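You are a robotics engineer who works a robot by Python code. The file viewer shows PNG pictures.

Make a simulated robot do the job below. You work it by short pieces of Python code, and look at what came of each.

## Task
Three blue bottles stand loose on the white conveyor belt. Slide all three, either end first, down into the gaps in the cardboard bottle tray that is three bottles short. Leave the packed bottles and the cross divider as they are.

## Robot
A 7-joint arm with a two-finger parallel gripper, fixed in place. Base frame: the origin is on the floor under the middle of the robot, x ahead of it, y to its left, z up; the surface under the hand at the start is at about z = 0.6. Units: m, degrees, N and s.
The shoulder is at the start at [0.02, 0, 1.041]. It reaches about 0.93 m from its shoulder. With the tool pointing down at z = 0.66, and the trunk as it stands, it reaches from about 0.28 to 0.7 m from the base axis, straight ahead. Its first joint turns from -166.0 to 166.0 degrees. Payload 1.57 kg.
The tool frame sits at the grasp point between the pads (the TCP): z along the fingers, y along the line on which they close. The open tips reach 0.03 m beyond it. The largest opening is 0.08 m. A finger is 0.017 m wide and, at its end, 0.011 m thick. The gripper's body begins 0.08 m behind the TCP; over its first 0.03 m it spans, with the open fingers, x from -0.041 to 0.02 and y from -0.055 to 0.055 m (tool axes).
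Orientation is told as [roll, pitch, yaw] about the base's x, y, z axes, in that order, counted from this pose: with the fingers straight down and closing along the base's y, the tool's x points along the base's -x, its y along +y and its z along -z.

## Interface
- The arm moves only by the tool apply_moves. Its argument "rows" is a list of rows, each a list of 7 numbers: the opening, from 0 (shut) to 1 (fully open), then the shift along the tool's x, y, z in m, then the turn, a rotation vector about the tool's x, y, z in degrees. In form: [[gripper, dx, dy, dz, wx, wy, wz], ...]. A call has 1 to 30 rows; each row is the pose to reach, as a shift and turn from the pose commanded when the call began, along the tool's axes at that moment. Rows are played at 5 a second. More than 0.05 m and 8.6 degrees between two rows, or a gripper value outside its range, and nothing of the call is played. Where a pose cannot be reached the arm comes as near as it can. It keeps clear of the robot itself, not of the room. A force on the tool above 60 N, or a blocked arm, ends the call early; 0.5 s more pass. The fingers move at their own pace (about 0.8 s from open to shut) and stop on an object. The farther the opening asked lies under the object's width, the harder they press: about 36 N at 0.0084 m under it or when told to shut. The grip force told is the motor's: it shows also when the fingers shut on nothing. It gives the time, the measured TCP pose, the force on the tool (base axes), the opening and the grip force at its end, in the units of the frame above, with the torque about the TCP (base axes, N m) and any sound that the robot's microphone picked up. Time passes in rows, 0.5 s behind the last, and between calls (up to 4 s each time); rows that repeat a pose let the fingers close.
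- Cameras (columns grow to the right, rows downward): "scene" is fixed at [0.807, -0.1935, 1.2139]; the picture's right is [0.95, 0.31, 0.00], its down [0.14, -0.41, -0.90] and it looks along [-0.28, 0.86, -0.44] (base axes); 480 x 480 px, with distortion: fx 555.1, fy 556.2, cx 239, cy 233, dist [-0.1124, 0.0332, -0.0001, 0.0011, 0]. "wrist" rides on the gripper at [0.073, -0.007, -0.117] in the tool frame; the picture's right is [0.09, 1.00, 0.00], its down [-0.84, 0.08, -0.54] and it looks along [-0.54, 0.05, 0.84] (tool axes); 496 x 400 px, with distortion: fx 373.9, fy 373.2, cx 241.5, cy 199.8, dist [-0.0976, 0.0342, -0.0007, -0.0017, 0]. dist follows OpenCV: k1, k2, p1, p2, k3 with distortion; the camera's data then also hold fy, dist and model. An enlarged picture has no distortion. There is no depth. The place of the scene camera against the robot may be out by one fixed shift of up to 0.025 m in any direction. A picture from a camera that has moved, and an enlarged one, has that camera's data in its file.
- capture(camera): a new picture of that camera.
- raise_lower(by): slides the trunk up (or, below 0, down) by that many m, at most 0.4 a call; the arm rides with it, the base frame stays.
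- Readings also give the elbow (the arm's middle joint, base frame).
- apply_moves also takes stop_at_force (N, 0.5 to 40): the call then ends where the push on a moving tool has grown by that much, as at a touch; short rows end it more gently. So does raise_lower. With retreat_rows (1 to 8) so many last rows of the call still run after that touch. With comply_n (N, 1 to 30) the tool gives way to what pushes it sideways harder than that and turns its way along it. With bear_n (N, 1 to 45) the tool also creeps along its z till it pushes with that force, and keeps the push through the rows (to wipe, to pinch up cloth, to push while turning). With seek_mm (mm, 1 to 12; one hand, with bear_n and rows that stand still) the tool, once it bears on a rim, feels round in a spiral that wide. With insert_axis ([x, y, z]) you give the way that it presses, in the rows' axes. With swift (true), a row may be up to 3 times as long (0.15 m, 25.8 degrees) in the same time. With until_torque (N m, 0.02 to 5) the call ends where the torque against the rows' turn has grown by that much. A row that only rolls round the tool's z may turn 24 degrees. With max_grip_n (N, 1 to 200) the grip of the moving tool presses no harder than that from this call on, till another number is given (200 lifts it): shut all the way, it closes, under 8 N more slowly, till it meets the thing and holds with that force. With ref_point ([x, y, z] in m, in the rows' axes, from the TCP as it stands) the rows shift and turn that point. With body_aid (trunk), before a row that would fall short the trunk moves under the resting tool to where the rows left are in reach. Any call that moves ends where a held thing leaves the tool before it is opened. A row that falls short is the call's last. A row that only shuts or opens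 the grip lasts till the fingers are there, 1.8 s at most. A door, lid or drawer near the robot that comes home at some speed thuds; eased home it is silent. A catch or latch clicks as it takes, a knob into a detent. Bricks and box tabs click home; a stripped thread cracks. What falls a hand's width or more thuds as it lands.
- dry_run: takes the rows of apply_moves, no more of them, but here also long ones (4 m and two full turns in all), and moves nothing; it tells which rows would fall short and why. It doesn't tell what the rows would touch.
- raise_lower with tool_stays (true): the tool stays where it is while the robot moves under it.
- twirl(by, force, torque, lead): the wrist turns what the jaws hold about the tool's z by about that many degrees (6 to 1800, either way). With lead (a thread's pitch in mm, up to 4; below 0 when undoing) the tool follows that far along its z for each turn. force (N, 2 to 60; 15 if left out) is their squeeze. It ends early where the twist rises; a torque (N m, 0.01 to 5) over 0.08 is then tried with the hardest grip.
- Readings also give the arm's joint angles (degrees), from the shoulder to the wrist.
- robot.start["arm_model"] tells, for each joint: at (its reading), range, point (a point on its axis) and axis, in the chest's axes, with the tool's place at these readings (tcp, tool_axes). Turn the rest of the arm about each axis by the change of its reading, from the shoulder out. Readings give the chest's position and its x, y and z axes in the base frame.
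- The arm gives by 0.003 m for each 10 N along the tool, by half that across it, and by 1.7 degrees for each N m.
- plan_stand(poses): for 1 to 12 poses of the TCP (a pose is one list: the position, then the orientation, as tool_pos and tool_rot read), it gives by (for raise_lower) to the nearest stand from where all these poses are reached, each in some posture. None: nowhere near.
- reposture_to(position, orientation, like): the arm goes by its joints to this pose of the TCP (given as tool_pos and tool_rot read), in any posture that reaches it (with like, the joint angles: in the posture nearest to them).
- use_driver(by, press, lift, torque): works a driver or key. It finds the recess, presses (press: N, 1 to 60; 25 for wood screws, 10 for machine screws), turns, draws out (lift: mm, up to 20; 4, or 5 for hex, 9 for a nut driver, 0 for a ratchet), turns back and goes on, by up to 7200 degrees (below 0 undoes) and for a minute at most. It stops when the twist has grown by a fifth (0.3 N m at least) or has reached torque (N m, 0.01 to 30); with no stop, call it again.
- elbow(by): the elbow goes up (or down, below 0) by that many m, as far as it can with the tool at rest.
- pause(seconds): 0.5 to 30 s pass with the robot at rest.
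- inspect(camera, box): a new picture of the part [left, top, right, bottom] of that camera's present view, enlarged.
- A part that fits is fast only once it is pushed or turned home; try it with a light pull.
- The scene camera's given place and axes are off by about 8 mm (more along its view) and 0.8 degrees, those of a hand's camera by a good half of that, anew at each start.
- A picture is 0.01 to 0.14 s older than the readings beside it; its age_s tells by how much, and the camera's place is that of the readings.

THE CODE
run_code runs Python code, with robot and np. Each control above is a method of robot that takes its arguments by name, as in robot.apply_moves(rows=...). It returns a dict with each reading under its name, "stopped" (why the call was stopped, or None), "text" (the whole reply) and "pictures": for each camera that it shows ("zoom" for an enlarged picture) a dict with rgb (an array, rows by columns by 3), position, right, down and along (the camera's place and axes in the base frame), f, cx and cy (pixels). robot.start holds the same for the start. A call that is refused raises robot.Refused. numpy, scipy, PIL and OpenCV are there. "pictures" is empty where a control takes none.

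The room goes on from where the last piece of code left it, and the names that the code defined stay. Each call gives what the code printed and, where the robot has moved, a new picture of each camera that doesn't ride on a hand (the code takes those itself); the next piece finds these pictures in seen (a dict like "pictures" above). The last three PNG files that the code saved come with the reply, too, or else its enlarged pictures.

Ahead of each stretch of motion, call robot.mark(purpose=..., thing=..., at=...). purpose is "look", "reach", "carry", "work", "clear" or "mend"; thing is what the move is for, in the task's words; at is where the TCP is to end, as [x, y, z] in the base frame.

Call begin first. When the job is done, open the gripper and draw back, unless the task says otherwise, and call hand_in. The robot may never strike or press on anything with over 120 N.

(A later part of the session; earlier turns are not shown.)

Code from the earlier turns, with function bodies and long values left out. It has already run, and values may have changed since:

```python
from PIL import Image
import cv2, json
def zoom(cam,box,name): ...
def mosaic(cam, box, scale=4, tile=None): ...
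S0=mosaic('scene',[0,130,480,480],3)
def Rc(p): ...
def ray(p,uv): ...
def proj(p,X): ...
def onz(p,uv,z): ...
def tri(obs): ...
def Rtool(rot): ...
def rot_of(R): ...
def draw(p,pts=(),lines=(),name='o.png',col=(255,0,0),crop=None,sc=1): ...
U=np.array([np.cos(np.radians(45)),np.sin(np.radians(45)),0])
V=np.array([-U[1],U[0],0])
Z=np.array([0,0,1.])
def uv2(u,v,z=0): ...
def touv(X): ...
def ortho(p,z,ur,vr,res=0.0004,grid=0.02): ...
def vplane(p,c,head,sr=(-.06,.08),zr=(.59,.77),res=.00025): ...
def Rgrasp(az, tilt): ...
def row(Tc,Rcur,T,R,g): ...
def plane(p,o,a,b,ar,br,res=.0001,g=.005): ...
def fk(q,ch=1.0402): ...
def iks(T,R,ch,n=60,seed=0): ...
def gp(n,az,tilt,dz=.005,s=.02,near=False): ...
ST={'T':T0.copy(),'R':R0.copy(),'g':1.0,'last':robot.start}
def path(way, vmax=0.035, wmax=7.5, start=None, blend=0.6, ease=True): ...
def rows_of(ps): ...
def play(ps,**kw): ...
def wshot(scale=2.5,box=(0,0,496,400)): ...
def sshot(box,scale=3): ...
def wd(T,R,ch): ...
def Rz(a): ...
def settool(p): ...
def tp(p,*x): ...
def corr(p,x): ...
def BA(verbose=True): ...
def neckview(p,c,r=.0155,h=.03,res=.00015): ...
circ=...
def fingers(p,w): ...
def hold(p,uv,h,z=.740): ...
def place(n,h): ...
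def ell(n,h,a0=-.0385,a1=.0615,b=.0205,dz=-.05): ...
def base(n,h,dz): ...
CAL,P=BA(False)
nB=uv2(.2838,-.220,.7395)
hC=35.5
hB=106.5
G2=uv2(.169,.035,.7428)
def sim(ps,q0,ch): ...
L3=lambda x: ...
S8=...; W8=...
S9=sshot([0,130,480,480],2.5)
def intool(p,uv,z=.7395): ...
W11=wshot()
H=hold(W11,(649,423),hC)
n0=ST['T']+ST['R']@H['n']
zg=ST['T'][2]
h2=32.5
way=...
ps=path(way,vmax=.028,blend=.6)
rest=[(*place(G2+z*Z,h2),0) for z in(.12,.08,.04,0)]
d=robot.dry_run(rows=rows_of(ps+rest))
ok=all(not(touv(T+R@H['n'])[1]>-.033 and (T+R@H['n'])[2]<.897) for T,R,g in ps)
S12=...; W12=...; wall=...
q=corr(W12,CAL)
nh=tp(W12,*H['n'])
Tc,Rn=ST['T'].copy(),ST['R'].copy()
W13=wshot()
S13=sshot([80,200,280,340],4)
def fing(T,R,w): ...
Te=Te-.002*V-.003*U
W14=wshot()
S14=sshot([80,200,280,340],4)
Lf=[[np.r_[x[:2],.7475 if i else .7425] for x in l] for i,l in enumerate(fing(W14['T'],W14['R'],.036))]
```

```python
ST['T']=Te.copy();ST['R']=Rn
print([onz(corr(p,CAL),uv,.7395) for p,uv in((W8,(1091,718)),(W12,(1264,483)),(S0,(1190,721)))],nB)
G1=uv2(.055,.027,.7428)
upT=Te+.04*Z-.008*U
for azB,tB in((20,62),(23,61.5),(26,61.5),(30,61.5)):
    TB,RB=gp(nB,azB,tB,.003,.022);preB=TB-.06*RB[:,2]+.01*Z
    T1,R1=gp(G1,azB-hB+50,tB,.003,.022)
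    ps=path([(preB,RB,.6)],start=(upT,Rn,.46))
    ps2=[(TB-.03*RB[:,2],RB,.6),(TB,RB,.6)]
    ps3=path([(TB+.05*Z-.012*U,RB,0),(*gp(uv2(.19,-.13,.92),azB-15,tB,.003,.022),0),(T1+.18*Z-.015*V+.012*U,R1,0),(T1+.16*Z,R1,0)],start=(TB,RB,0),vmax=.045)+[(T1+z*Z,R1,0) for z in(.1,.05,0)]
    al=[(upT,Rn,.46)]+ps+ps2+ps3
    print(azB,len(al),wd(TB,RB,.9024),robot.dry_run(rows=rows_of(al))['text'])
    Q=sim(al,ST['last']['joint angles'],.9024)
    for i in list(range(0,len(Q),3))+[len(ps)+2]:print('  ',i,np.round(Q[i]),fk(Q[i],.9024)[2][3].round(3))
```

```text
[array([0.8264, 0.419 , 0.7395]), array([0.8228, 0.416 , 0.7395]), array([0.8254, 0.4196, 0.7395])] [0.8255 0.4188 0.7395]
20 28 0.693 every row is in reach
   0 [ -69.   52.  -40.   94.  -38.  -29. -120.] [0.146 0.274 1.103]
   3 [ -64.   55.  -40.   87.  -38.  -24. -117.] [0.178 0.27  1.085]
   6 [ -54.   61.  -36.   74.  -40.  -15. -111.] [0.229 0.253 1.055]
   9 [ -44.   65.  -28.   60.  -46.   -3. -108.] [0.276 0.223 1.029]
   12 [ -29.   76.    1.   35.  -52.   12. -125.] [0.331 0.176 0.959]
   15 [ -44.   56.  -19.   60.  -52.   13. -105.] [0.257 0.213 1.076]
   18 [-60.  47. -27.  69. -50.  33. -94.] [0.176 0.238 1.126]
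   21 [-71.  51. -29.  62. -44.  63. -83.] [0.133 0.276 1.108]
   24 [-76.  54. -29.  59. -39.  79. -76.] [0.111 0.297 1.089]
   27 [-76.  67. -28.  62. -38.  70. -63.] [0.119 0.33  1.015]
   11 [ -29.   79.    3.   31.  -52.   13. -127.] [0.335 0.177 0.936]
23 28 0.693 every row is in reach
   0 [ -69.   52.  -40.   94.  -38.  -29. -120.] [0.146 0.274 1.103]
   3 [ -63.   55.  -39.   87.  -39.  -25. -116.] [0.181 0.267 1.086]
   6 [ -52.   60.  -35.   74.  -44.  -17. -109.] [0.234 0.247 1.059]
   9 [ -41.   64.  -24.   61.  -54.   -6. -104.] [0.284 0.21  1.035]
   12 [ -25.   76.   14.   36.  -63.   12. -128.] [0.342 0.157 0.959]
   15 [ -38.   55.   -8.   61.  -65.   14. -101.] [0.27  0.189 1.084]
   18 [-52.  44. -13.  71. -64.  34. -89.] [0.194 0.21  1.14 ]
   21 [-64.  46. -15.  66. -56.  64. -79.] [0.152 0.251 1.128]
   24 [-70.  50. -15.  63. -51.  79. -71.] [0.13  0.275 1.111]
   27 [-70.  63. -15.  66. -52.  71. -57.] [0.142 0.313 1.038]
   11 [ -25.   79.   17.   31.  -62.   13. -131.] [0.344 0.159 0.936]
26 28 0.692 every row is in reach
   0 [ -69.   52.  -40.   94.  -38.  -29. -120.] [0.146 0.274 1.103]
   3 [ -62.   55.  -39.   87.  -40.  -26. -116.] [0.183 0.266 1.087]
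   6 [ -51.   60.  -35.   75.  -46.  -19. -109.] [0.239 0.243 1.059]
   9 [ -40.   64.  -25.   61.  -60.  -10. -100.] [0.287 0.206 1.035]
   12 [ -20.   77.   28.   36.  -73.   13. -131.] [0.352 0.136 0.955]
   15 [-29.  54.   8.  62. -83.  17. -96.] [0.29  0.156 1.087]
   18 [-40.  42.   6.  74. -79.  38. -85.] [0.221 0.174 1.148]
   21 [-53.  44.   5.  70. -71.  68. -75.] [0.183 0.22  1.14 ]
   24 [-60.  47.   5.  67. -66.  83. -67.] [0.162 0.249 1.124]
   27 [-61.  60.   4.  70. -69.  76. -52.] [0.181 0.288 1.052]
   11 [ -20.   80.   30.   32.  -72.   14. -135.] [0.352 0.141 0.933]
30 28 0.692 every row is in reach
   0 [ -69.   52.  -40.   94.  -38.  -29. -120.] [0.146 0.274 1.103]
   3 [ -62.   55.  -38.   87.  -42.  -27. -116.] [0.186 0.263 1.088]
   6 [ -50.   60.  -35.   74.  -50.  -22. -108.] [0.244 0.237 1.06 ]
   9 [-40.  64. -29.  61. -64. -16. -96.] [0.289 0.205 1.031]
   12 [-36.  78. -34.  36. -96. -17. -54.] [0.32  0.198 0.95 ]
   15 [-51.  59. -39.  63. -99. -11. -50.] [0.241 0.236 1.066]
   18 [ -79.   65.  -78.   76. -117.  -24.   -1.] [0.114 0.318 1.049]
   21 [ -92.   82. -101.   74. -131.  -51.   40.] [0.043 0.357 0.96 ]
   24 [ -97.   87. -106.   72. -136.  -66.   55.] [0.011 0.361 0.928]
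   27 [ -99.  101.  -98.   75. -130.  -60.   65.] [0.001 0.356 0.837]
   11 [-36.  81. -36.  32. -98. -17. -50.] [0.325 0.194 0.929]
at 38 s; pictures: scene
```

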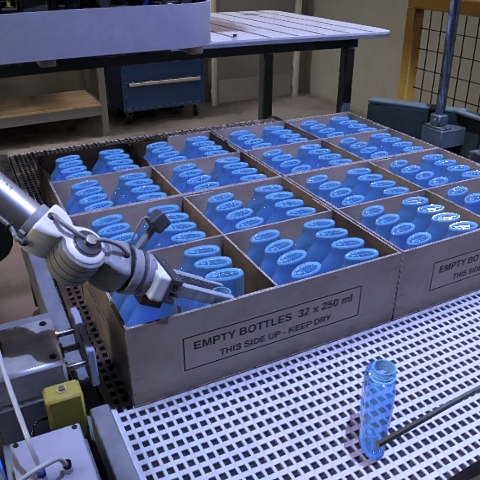

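```python
azB,tB=21,62
TB,RB=gp(nB,azB,tB,.003,.022);preB=TB-.055*RB[:,2]+.01*Z
robot.mark(purpose='clear',thing='second blue bottle',at=L3(upT))
r=play([(Te,Rn,.46)]+path([(upT,Rn,.46)],start=(Te,Rn,.46),vmax=.018))
if not r['stopped']:
    robot.mark(purpose='reach',thing='last loose blue bottle',at=L3(TB))
    r=play(path([(preB,RB,.6)]))
W15=wshot();settool(W15);S15=sshot([0,130,480,480],2.5);print(W15['T']-ST['T'])
draw(corr(W15,CAL),lines=[circ(nB)],name='a.png');draw(corr(S15,CAL),pts=list(P.values()),lines=[circ(nB)],name='b.png')
```

```text
t: 39.1
tool_pos: [0.5465, 0.4981, 0.7917]
tool_rot: [-0.2, 60.1, -134.2]
force: [0.3, 0.2, -0.3]
torque: [0.01, -0.03, -0.01]
width: 0.0363
grasp_force: 0.0
joint angles: [-69.1, 52.0, -39.3, 93.5, -38.4, -28.6, -120.0]
elbow: [0.1461, 0.2678, 1.1065]
joints allow a turn about the tool's z of: [360.0, -130.0]
trunk travel left (down, up): [-0.082, 0.398]
chest position: [0.0005, -0.0004, 0.9024]
chest axes: [[1.0, 0.0, 0.0], [0.0, 1.0, 0.0], [0.0, 0.0, 1.0]]
err mm [1.3 1.6 2. ] deg [ 0.14  0.   -0.03]
t: 41.4
tool_pos: [0.765, 0.394, 0.7832]
tool_rot: [0.1, 62.0, -158.8]
force: [0.4, -0.1, 0.1]
torque: [0.0, -0.01, 0.01]
width: 0.0463
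grasp_force: 0.1
joint angles: [-40.8, 65.1, -23.3, 57.8, -51.6, -2.6, -105.6]
elbow: [0.2855, 0.2151, 1.0248]
joints allow a turn about the tool's z of: [360.0, -160.0]
trunk travel left (down, up): [-0.082, 0.398]
chest position: [0.0005, -0.0003, 0.9024]
chest axes: [[1.0, 0.0, 0.0], [0.0, 1.0, -0.0002], [0.0, 0.0002, 1.0]]
err mm [ 3.  -0.5  0.6] deg [-0.04 -0.02  0.11]
[ 0.0023 -0.0003  0.0013]
at 41 s; pictures: scene, a.png, b.png
```

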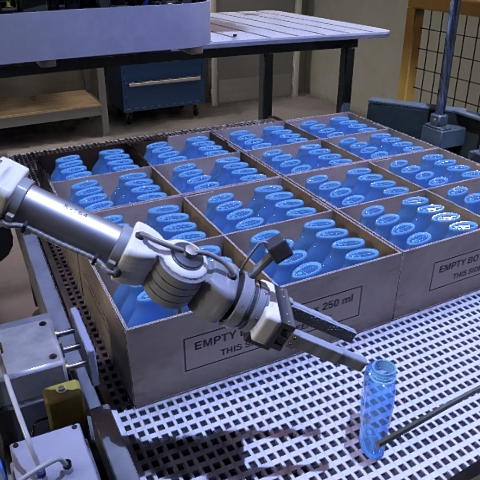

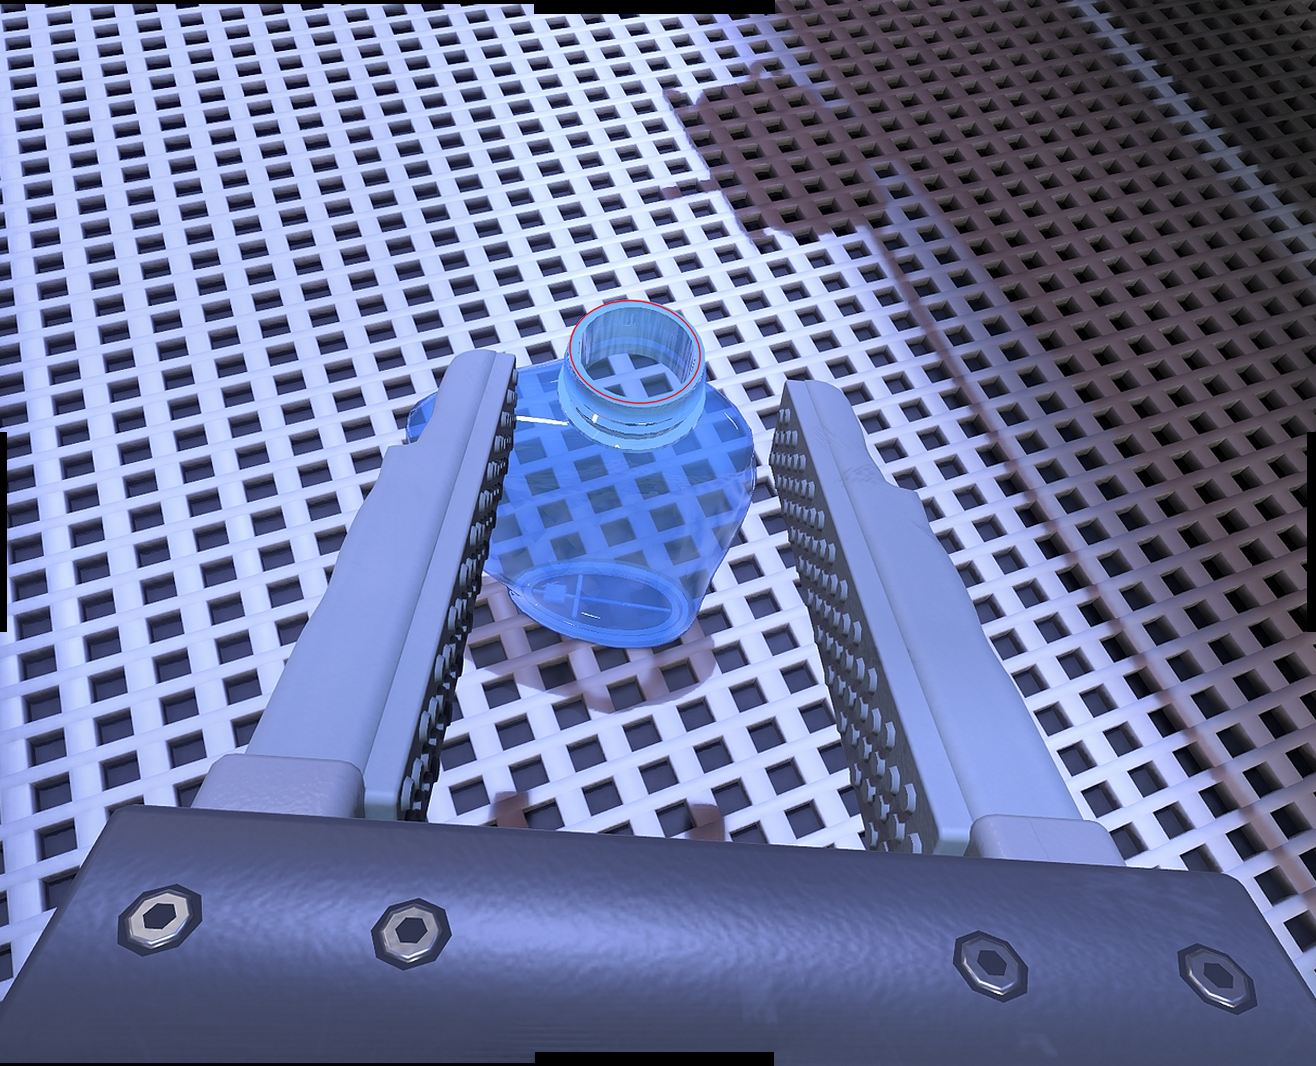

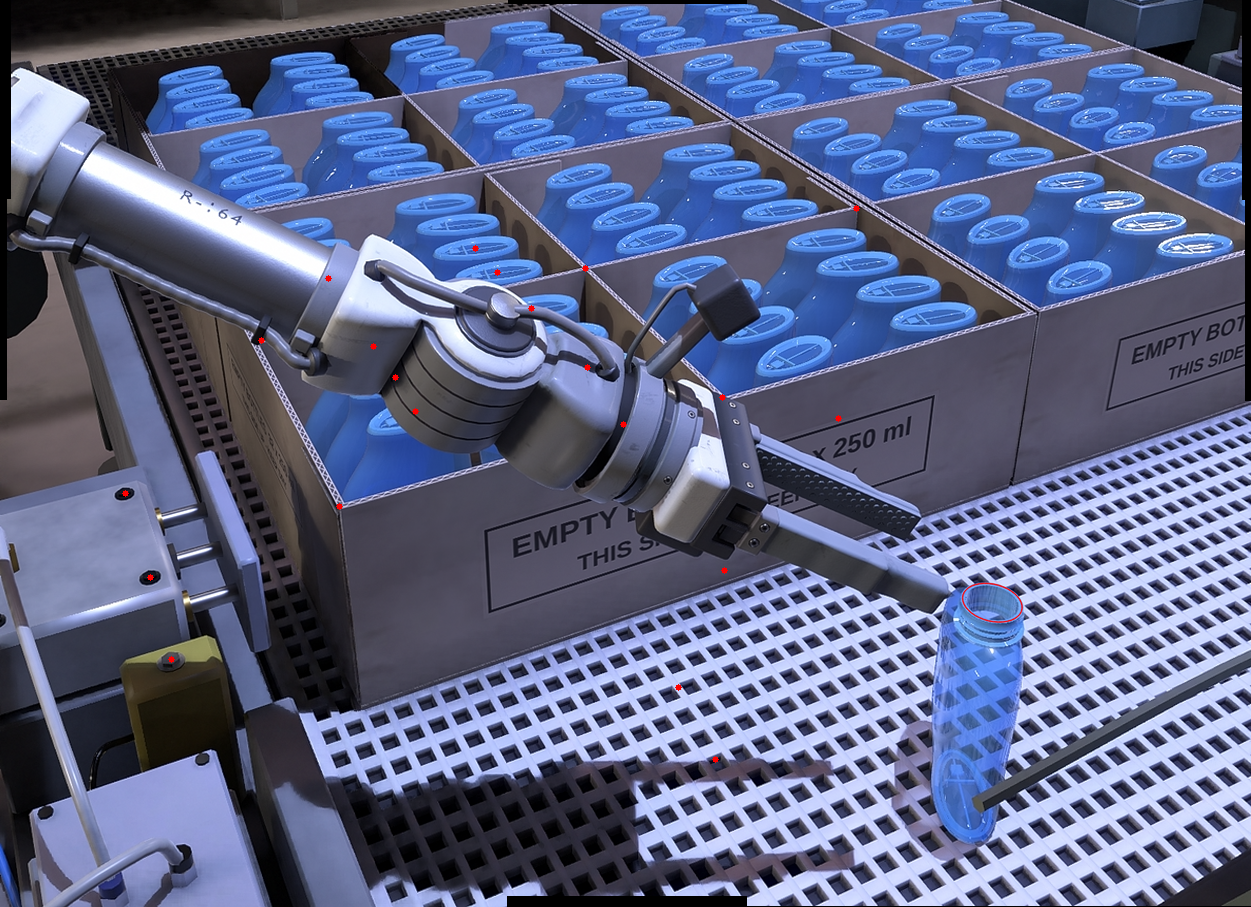

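```python
def shift(pa,pb,X,h=30):
    out=[]
    for p in(pa,pb):
        u=proj(corr(p,CAL),X);s=p['f']/1665.3
        M=np.array([[s,0,u[0]-s*h],[0,s,u[1]-s*h]])
        out.append(cv2.warpAffine(cv2.cvtColor(p['rgb'],cv2.COLOR_RGB2GRAY).astype(np.float32),M,(2*h,2*h),flags=cv2.WARP_INVERSE_MAP|cv2.INTER_CUBIC))
    try:
        cc,w=cv2.findTransformECC(out[0],out[1],np.eye(2,3,dtype=np.float32),cv2.MOTION_TRANSLATION);return np.round(w[:,2],1).tolist(),round(cc,2)
    except Exception as e: return None
for nm,p in dict(S8=S8,S9=S9,S12=S12,S13=S13,S14=S14,S15=S15).items():
    print(nm,{k:shift(S0,p,X) for k,X in dict(FL=P['FL'],FR=uv2(.5,0,.7475),X=P['X'],Rm=P['Rm'],b10=P['b10'],b11=P['b11']).items()})
```

```text
S8 {'FL': ([-4.199999809265137, -7.699999809265137], 0.81), 'FR': ([-0.10000000149011612, -0.10000000149011612], 1.0), 'X': ([-0.10000000149011612, -0.10000000149011612], 1.0), 'Rm': ([0.0, 0.0], 0.92), 'b10': ([-0.20000000298023224, -0.10000000149011612], 0.99), 'b11': ([-0.20000000298023224, -0.10000000149011612], 0.99)}
S9 {'FL': ([-0.10000000149011612, -0.20000000298023224], 0.96), 'FR': ([-0.10000000149011612, -0.10000000149011612], 0.99), 'X': ([0.30000001192092896, -0.30000001192092896], 0.31), 'Rm': ([-0.10000000149011612, -0.10000000149011612], 0.99), 'b10': ([-4.599999904632568, -4.400000095367432], 0.3), 'b11': ([7.800000190734863, 2.5], 0.13)}
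S12 {'FL': ([0.20000000298023224, 0.5], 0.91), 'FR': None, 'X': ([0.20000000298023224, -0.0], 0.93), 'Rm': ([-2.5999999046325684, 4.900000095367432], 0.17), 'b10': ([-1.0, 0.20000000298023224], 0.94), 'b11': ([0.10000000149011612, 0.10000000149011612], 0.99)}
S13 {'FL': ([0.20000000298023224, 0.5], 0.77), 'FR': None, 'X': ([0.20000000298023224, 0.10000000149011612], 0.99), 'Rm': None, 'b10': ([0.10000000149011612, 0.10000000149011612], 0.99), 'b11': ([0.10000000149011612, 0.10000000149011612], 0.99)}
S14 {'FL': ([-0.10000000149011612, 0.8999999761581421], 0.57), 'FR': None, 'X': ([0.20000000298023224, 0.10000000149011612], 0.99), 'Rm': None, 'b10': ([0.10000000149011612, 0.10000000149011612], 0.99), 'b11': ([0.800000011920929, -0.0], 0.98)}
S15 {'FL': ([1.7999999523162842, 1.899999976158142], 0.98), 'FR': ([0.800000011920929, 0.30000001192092896], 0.97), 'X': ([0.699999988079071, 0.800000011920929], 1.0), 'Rm': ([0.20000000298023224, 0.30000001192092896], 0.98), 'b10': None, 'b11': ([0.4000000059604645, 0.8999999761581421], 0.96)}
at 41 s; pictures: none, as the robot has not moved
```

```python
n1=onz(corr(W15,CAL),(636,353),.7395);print(n1,nB);nB=(nB+n1)/2
ST['T']=ST['T']+np.array([.0005,0,.0005])
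TB,RB=gp(nB,azB,tB,.002,.022)
ps=path([(TB-.028*RB[:,2]+.003*Z,RB,.58),(TB,RB,.58)],vmax=.014)
d=robot.dry_run(rows=rows_of(ps));print(d['text'],wd(TB,RB,.9024))
if not d.get('would fall short'):
    robot.mark(purpose='reach',thing='last loose blue bottle',at=L3(TB))
    r=play(ps)
    W16=wshot();settool(W16);S16=sshot([290,310,420,440],5)
    draw(corr(W16,CAL),lines=[circ(nB),fingers(W16,.046)],name='a.png');draw(corr(S16,CAL),lines=[circ(nB)]+fing(TB,RB,.0463),name='b.png')
```

```text
[0.8247 0.4182 0.7395] [0.8255 0.4188 0.7395]
every row is in reach 0.692
t: 43.0
tool_pos: [0.8064, 0.412, 0.7466]
tool_rot: [0.1, 62.0, -158.8]
force: [0.2, 0.3, -0.3]
torque: [-0.02, -0.02, 0.03]
width: 0.0463
grasp_force: 0.0
joint angles: [-27.2, 79.3, 8.7, 30.7, -56.7, 12.9, -128.0]
elbow: [0.3381, 0.1709, 0.935]
joints allow a turn about the tool's z of: [360.0, -50.0]
trunk travel left (down, up): [-0.082, 0.398]
chest position: [0.0005, -0.0004, 0.9024]
chest axes: [[1.0, 0.0, 0.0], [0.0, 1.0, 0.0], [0.0, 0.0, 1.0]]
err mm [-0.6  0.4 -1.2] deg [-0.04 -0.02  0.11]
at 43 s; pictures: scene, a.png, b.png
```

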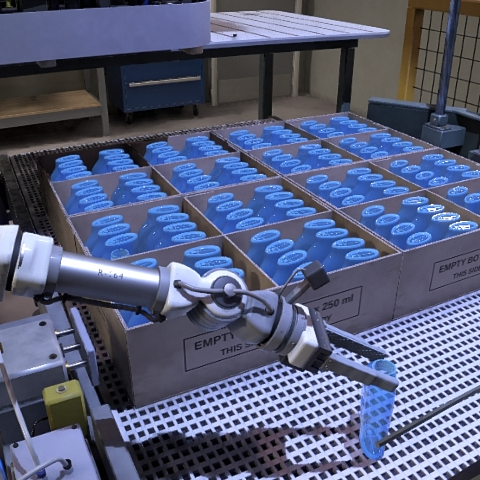

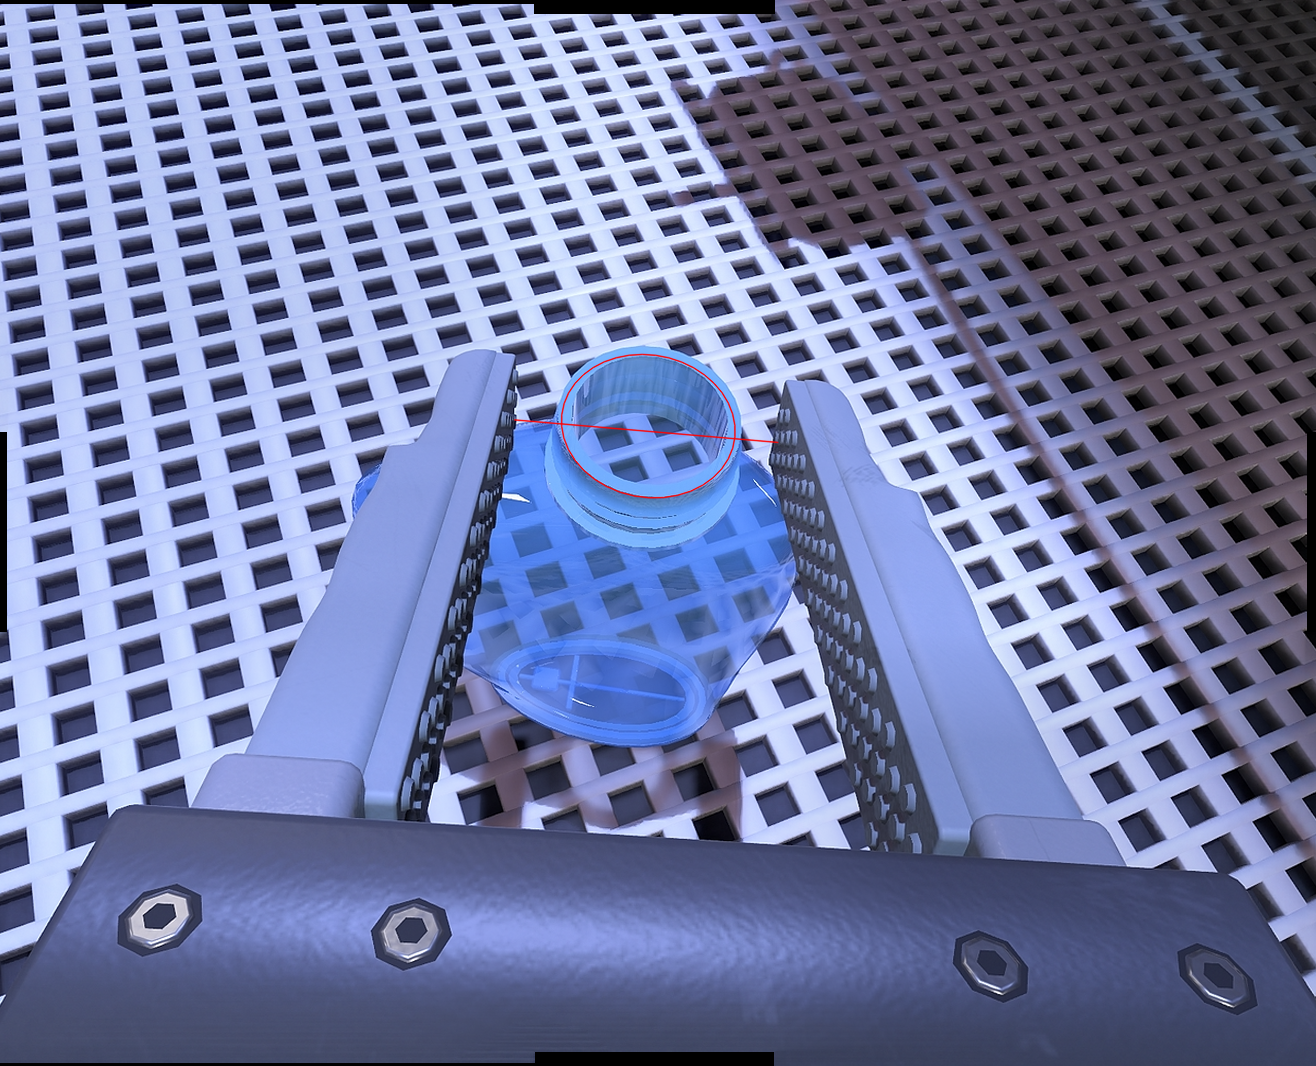

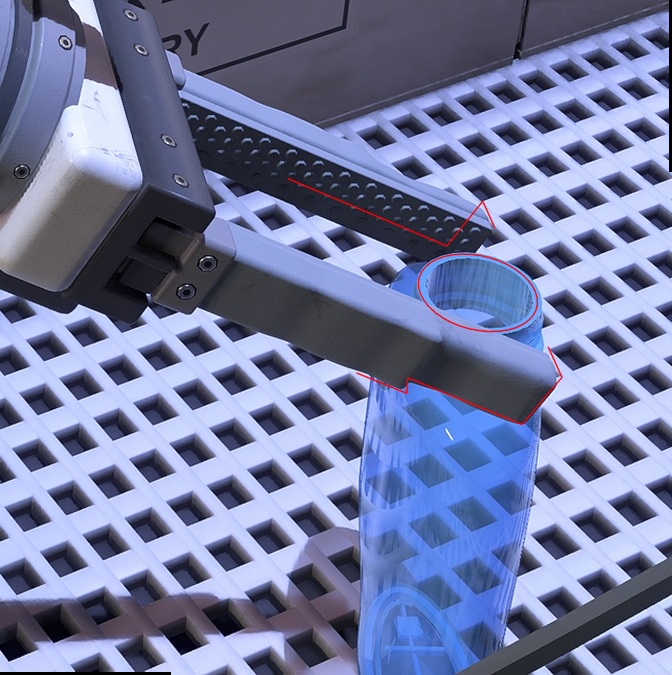

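```python
q=corr(W16,CAL);a=onz(q,(517,672),.603)-onz(q,(684,699),.603);hb=np.degrees(np.arctan2(a[1],a[0]));print(hb);hB=(hB+hb)/2
H=hold(W16,(650,422),hB);print(H['n'])
n0=ST['T']+ST['R']@H['n'];zg=ST['T'][2]
G1=uv2(.055,.0255,.7428);h1=50
way=[(*place(n0+.05*Z-.014*U,hB),0),(*place(uv2(.195,-.135,.922),hB-14),0),(*place(G1+.18*Z-.018*V+.014*U,h1+2),0),(*place(G1+.16*Z,h1),0)]
ps=path(way,start=(ST['T'],ST['R'],0),vmax=.03,wmax=6,blend=.7)
for T,R,g in ps: print(touv(T+R@H['n']),wd(T,R,.9024))
rest=[(*place(G1+z*Z,h1),0) for z in(.12,.08,.04,0)]
d=robot.dry_run(rows=rows_of(ps+rest));print(d['text'])
robot.mark(purpose='reach',thing='last loose blue bottle',at=L3(TB))
r=play([(ST['T'],ST['R'],0.)],max_grip_n=20)
if .028<r['width']<.033 and not d.get('would fall short'):
    robot.mark(purpose='carry',thing='third blue bottle',at=L3(place(G1,h1)[0]))
    r=play(ps)
W17=wshot();settool(W17);S17=sshot([40,120,290,350],4)
wall=[[uv2(u,v,.7475) for u in(.0,.25)] for v in(-.004,-.0005)]
draw(corr(W17,CAL),pts=list(P.values()),lines=wall,name='a.png');draw(corr(S17,CAL),pts=list(P.values()),lines=[circ(G1+.16*Z),[G1+.16*Z,G1],base(G1+.16*Z,h1,-.138)],name='b.png')
```

```text
105.76973510300806
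[0.0022 0.0003 0.0209]
[ 0.2801 -0.2202  0.7514] 0.688
[ 0.2733 -0.2189  0.7738] 0.681
[ 0.2632 -0.212   0.7994] 0.67
[ 0.251  -0.1992  0.8225] 0.657
[ 0.2385 -0.1848  0.845 ] 0.646
[ 0.2258 -0.1703  0.8674] 0.637
[ 0.2131 -0.1558  0.8897] 0.629
[ 0.1999 -0.1405  0.9097] 0.622
[ 0.1842 -0.1227  0.9202] 0.617
[ 0.1662 -0.1026  0.9221] 0.614
[ 0.1477 -0.0818  0.9223] 0.615
[ 0.129  -0.0607  0.9224] 0.618
[ 0.1103 -0.0395  0.9225] 0.624
[ 0.0915 -0.0182  0.9224] 0.631
[0.0733 0.0026 0.9188] 0.64
[0.0608 0.0181 0.9093] 0.639
[0.055  0.0255 0.9028] 0.638
every row is in reach
t: 44.3
tool_pos: [0.8064, 0.4119, 0.7464]
tool_rot: [0.1, 62.0, -158.8]
force: [1.0, -0.8, -1.1]
mean force: [-0.11, -0.05, 0.14]
torque: [0.02, 0.03, 0.0]
width: 0.0295
grasp_force: 19.7
joint angles: [-27.2, 79.3, 8.7, 30.7, -56.7, 12.9, -128.0]
elbow: [0.3381, 0.1709, 0.935]
joints allow a turn about the tool's z of: [360.0, -50.0]
trunk travel left (down, up): [-0.082, 0.398]
chest position: [0.0005, -0.0004, 0.9024]
chest axes: [[1.0, 0.0, 0.0], [0.0, 1.0, 0.0], [0.0, 0.0, 1.0]]
err mm [-0.6  0.3 -1.4] deg [-0.04 -0.02  0.11]
t: 48.2
tool_pos: [0.4739, 0.4423, 0.9114]
tool_rot: [0.0, 62.0, 144.6]
force: [1.1, 0.0, -0.2]
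torque: [0.0, 0.0, -0.04]
width: 0.0295
grasp_force: 19.7
joint angles: [-73.0, 52.0, -21.8, 60.3, -45.7, 79.6, -73.5]
elbow: [0.1209, 0.2863, 1.0979]
joints allow a turn about the tool's z of: [290.0, -100.0]
trunk travel left (down, up): [-0.082, 0.398]
chest position: [0.0005, -0.0004, 0.9026]
chest axes: [[1.0, 0.0, 0.0], [0.0, 1.0, 0.0001], [0.0, -0.0001, 1.0]]
err mm [-0.4  0.2  0.8] deg [ 0.    0.   -0.27]
at 48 s; pictures: scene, a.png, b.png
```

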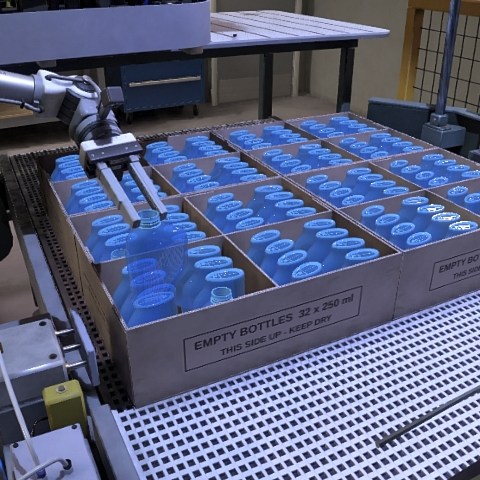

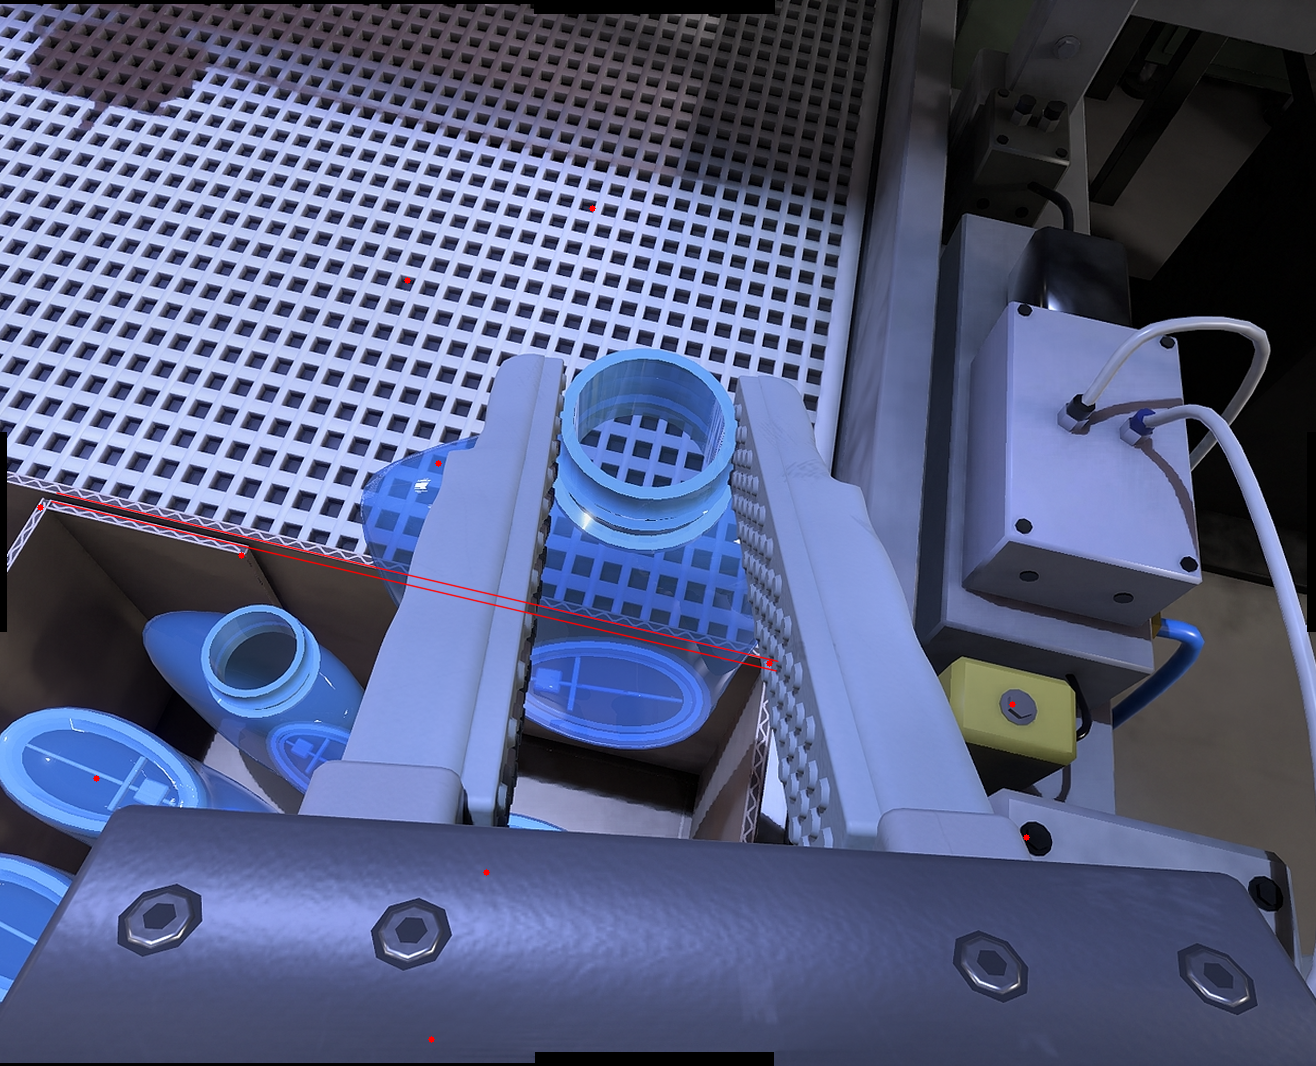

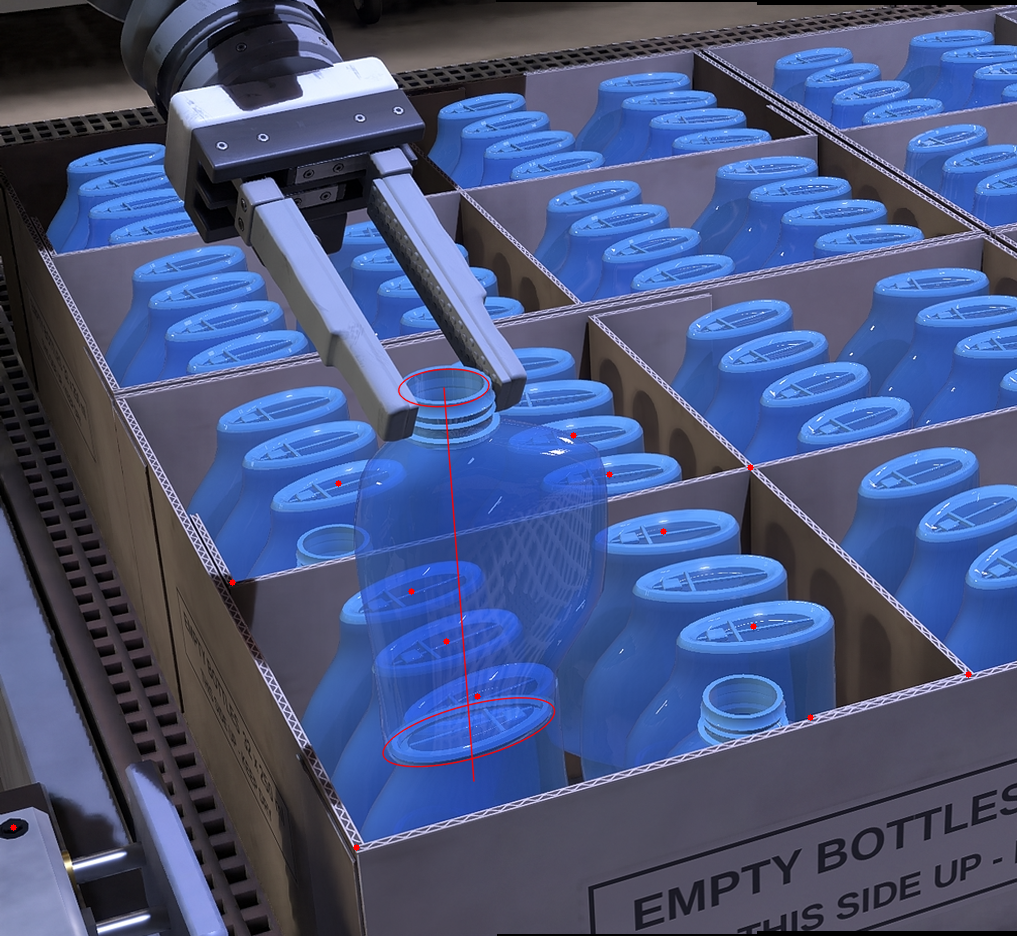

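```python
q=corr(W17,CAL);nh=tp(W17,*H['n'])
print('top',touv(nh),'bottom',touv(onz(q,(603,688),nh[2]-.137)))
for k,uv,z in(('wall in',(650,637),.7475),('wall in2',(300,552),.7475),('left in',(752,760),.7475),('b1 edge',(520,815),.7415),('C neck',(253,651),.7428),('b4',(97,768),.742)):print(k,touv(onz(q,uv,z)))
Image.fromarray(ortho(W17,.7475,(-.02,.26),(-.03,.11),.0002,.01)).save('a.png')
print(np.array([touv(x) for l in fing(W17['T']-.16*Z,W17['R'],.04) for x in l]))
print([touv(tp(W17,-.041,y,-.08)-.16*Z) for y in(-.02,.02)])
```

```text
top [0.0545 0.0268 0.9052] bottom [0.0541 0.0265 0.7682]
wall in [ 0.0432 -0.0019  0.7475]
wall in2 [ 0.1642 -0.0031  0.7475]
left in [0.0035 0.031  0.7475]
b1 edge [0.0701 0.0626 0.7415]
C neck [0.167  0.0323 0.7428]
b4 [0.1964 0.0779 0.742 ]
[[0.0817 0.0742 0.7531]
 [0.0839 0.0611 0.746 ]
 [0.0806 0.0596 0.7478]
 [0.0858 0.0292 0.7314]
 [0.0872 0.0213 0.7464]
 [0.0763 0.0194 0.7464]
 [0.0137 0.0626 0.7533]
 [0.0159 0.0496 0.7462]
 [0.0195 0.0492 0.748 ]
 [0.0247 0.0188 0.7315]
 [0.026  0.0109 0.7465]
 [0.0369 0.0127 0.7465]]
[array([0.0561, 0.1381, 0.7544]), array([0.0167, 0.1314, 0.7545])]
at 48 s; pictures: a.png
```

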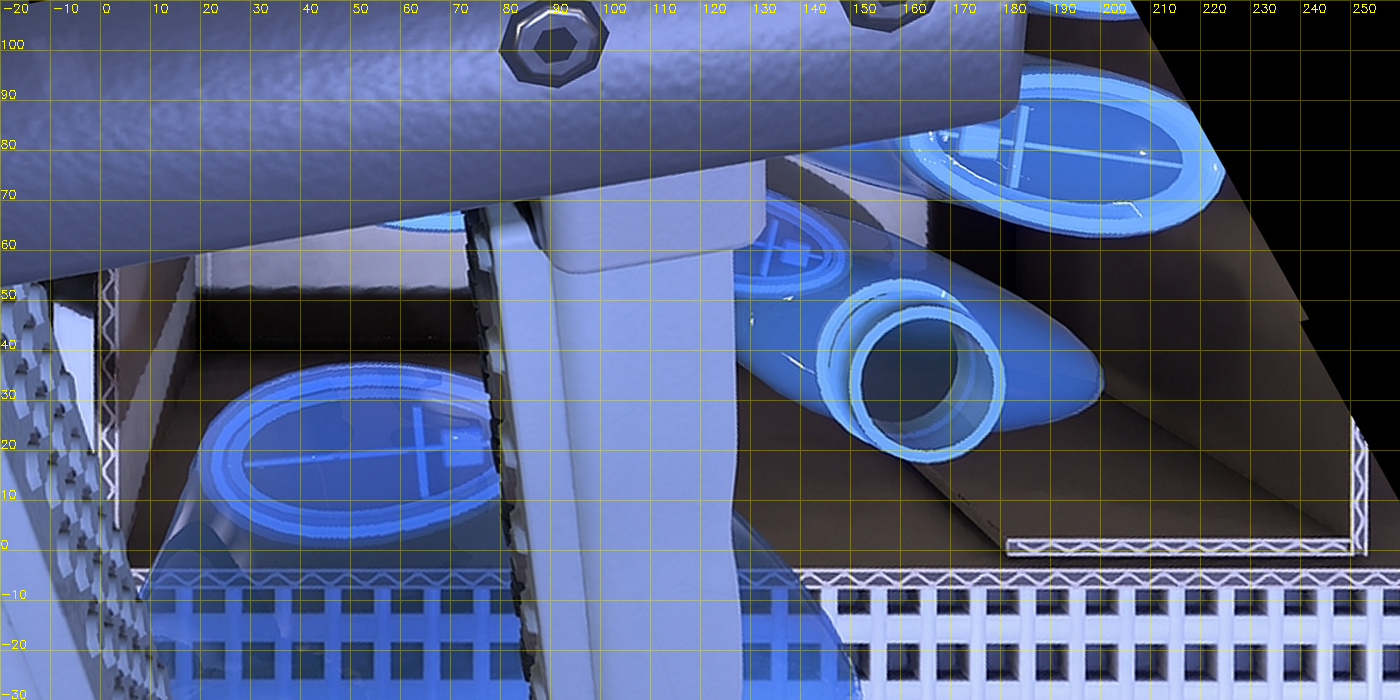

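```python
Tc,Rn=ST['T'].copy(),ST['R'].copy()
sh=-.0025*V+.003*U
Te=Tc+sh;Te[2]=zg+.0033
robot.mark(purpose='carry',thing='third blue bottle',at=L3(Te))
r=play(path([(Te+.011*Z,Rn,0)],vmax=.017))
if not r['stopped']:
    r=play([(Te+z*Z,Rn,0) for z in(.007,.003,.001,-.0015)],stop_at_force=3)
W18=wshot();settool(W18);S18=sshot([70,200,260,350],5);print(W18['T'],Te)
draw(corr(W18,CAL),pts=list(P.values()),name='a.png');draw(corr(S18,CAL),pts=list(P.values()),name='b.png')
```

```text
t: 50.8
tool_pos: [0.4757, 0.4433, 0.7632]
tool_rot: [-0.1, 62.0, 144.5]
force: [0.4, -0.6, 0.0]
torque: [-0.02, -0.02, -0.01]
width: 0.0295
grasp_force: 19.6
joint angles: [-72.6, 63.9, -20.5, 63.6, -45.9, 71.5, -60.8]
elbow: [0.1316, 0.3172, 1.0319]
joints allow a turn about the tool's z of: [280.0, -120.0]
trunk travel left (down, up): [-0.082, 0.398]
chest position: [0.0005, -0.0004, 0.9026]
chest axes: [[1.0, 0.0, 0.0], [0.0, 1.0, -0.0001], [0.0, 0.0001, 1.0]]
err mm [-2.5  0.8  1.1] deg [ 0.04 -0.03 -0.28]
t: 52.4
tool_pos: [0.4765, 0.4422, 0.7517]
tool_rot: [0.0, 62.0, 144.6]
force: [0.1, 0.7, 0.5]
torque: [0.03, -0.01, 0.0]
width: 0.0296
grasp_force: 19.5
joint angles: [-72.4, 65.1, -20.4, 63.2, -46.0, 71.0, -60.0]
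elbow: [0.1329, 0.3195, 1.0227]
joints allow a turn about the tool's z of: [280.0, -120.0]
trunk travel left (down, up): [-0.082, 0.398]
chest position: [0.0005, -0.0004, 0.9025]
chest axes: [[1.0, 0.0, 0.0], [0.0, 1.0, 0.0], [0.0, 0.0, 1.0]]
stopped in row 4: the force on the tool changed by as much as was asked; the commanded pose now lies on the row's line, as far along as the tool got
err mm [-1.7 -0.3  2.1] deg [ 0.    0.   -0.27]
[0.4762 0.4429 0.7516] [0.4782 0.4425 0.7511]
at 52 s; pictures: scene, a.png, b.png
```

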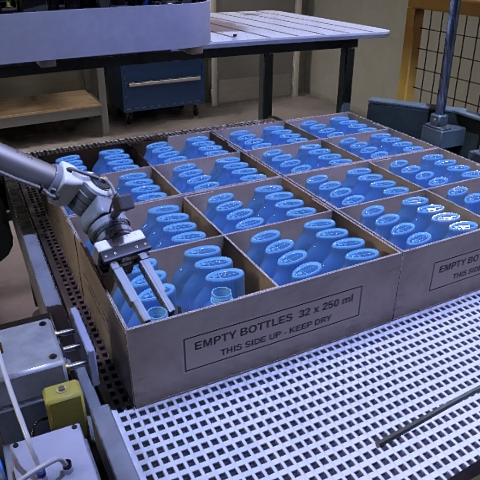

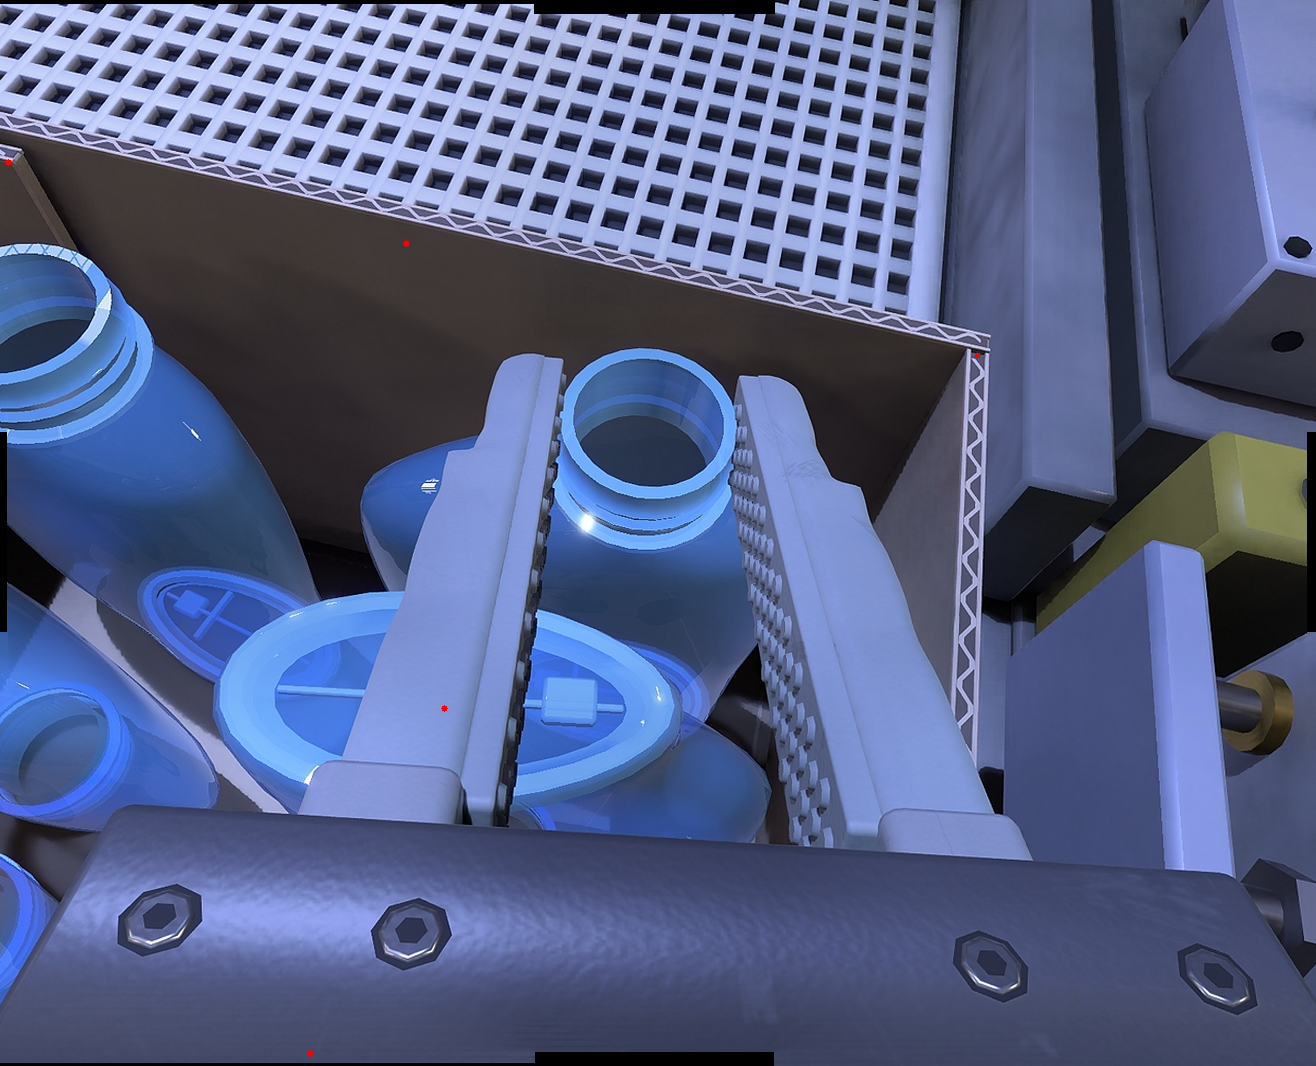

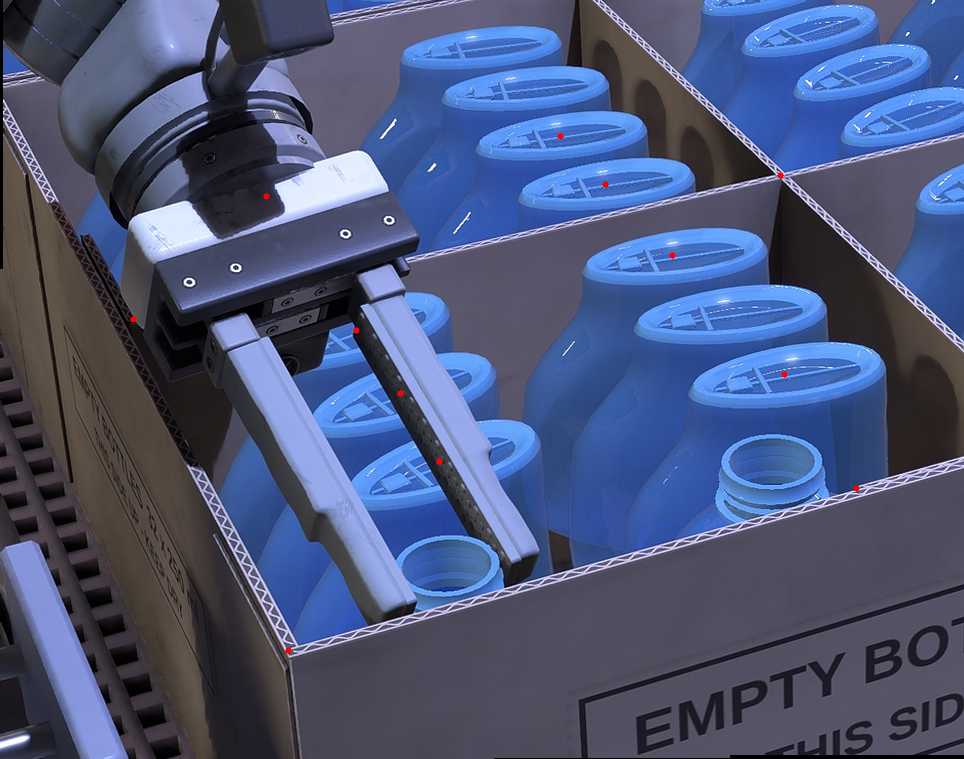

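```python
ST['T']=Te.copy();ST['R']=Rn
end=Te+.19*Z-.035*U+.02*V
ps=[(Te,Rn,.5)]+path([(Te+.05*Z,Rn,.5),(end,Rn,1.)],start=(Te,Rn,.5),vmax=.028,blend=.4)
print(robot.dry_run(rows=rows_of(ps))['text'])
robot.mark(purpose='clear',thing='third blue bottle',at=L3(end))
r=play(ps)
S19=sshot([0,130,480,480],3);W19=wshot();settool(W19)
draw(corr(S19,CAL),pts=[P[k] for k in P if k[0] not in 'AC'],name='a.png');Image.fromarray(W19['rgb']).save('b.png')
print({k:shift(S0,S19,P[k]) for k in P if k[0] not in 'AC'})
```

```text
every row is in reach
t: 55.0
tool_pos: [0.4382, 0.4316, 0.9414]
tool_rot: [-0.2, 61.8, 145.0]
force: [-0.1, -0.2, -0.4]
torque: [-0.03, 0.0, 0.01]
width: 0.0798
grasp_force: 0.1
joint angles: [-76.1, 45.1, -20.6, 67.6, -47.7, 81.2, -71.8]
elbow: [0.0981, 0.2668, 1.1322]
joints allow a turn about the tool's z of: [300.0, -100.0]
trunk travel left (down, up): [-0.082, 0.398]
chest position: [0.0005, -0.0004, 0.9025]
chest axes: [[1.0, 0.0, 0.0], [0.0, 1.0, 0.0], [0.0, 0.0, 1.0]]
err mm [-1.1 -0.3  0.3] deg [0.19 0.11 0.31]
{'FL': ([1.7999999523162842, 2.0999999046325684], 0.97), 'Fm': ([1.7000000476837158, 1.100000023841858], 0.99), 'Lm': ([0.699999988079071, 1.5], 0.99), 'X': ([0.8999999761581421, 0.8999999761581421], 1.0), 'Rm': ([0.5, 0.30000001192092896], 0.97), 'bolt': ([0.0, -0.0], 1.0), 'b1': ([1.5, 1.600000023841858], 0.96), 'b2': ([1.399999976158142, 1.5], 0.94), 'b3': ([1.2000000476837158, 1.399999976158142], 0.96), 'b4': ([1.5, 1.2000000476837158], 0.97), 'b6': ([1.2000000476837158, 1.100000023841858], 0.99), 'b7': ([0.5, 1.2000000476837158], 0.99), 'b10': ([0.699999988079071, 1.0], 1.0), 'b11': ([0.699999988079071, 1.0], 0.99), 'sc1': ([0.0, -0.0], 1.0), 'sc2': ([-0.0, 2.700000047683716], 0.33), 'flap': ([14.0, -2.299999952316284], 0.93)}
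at 55 s; pictures: scene, a.png, b.png
```

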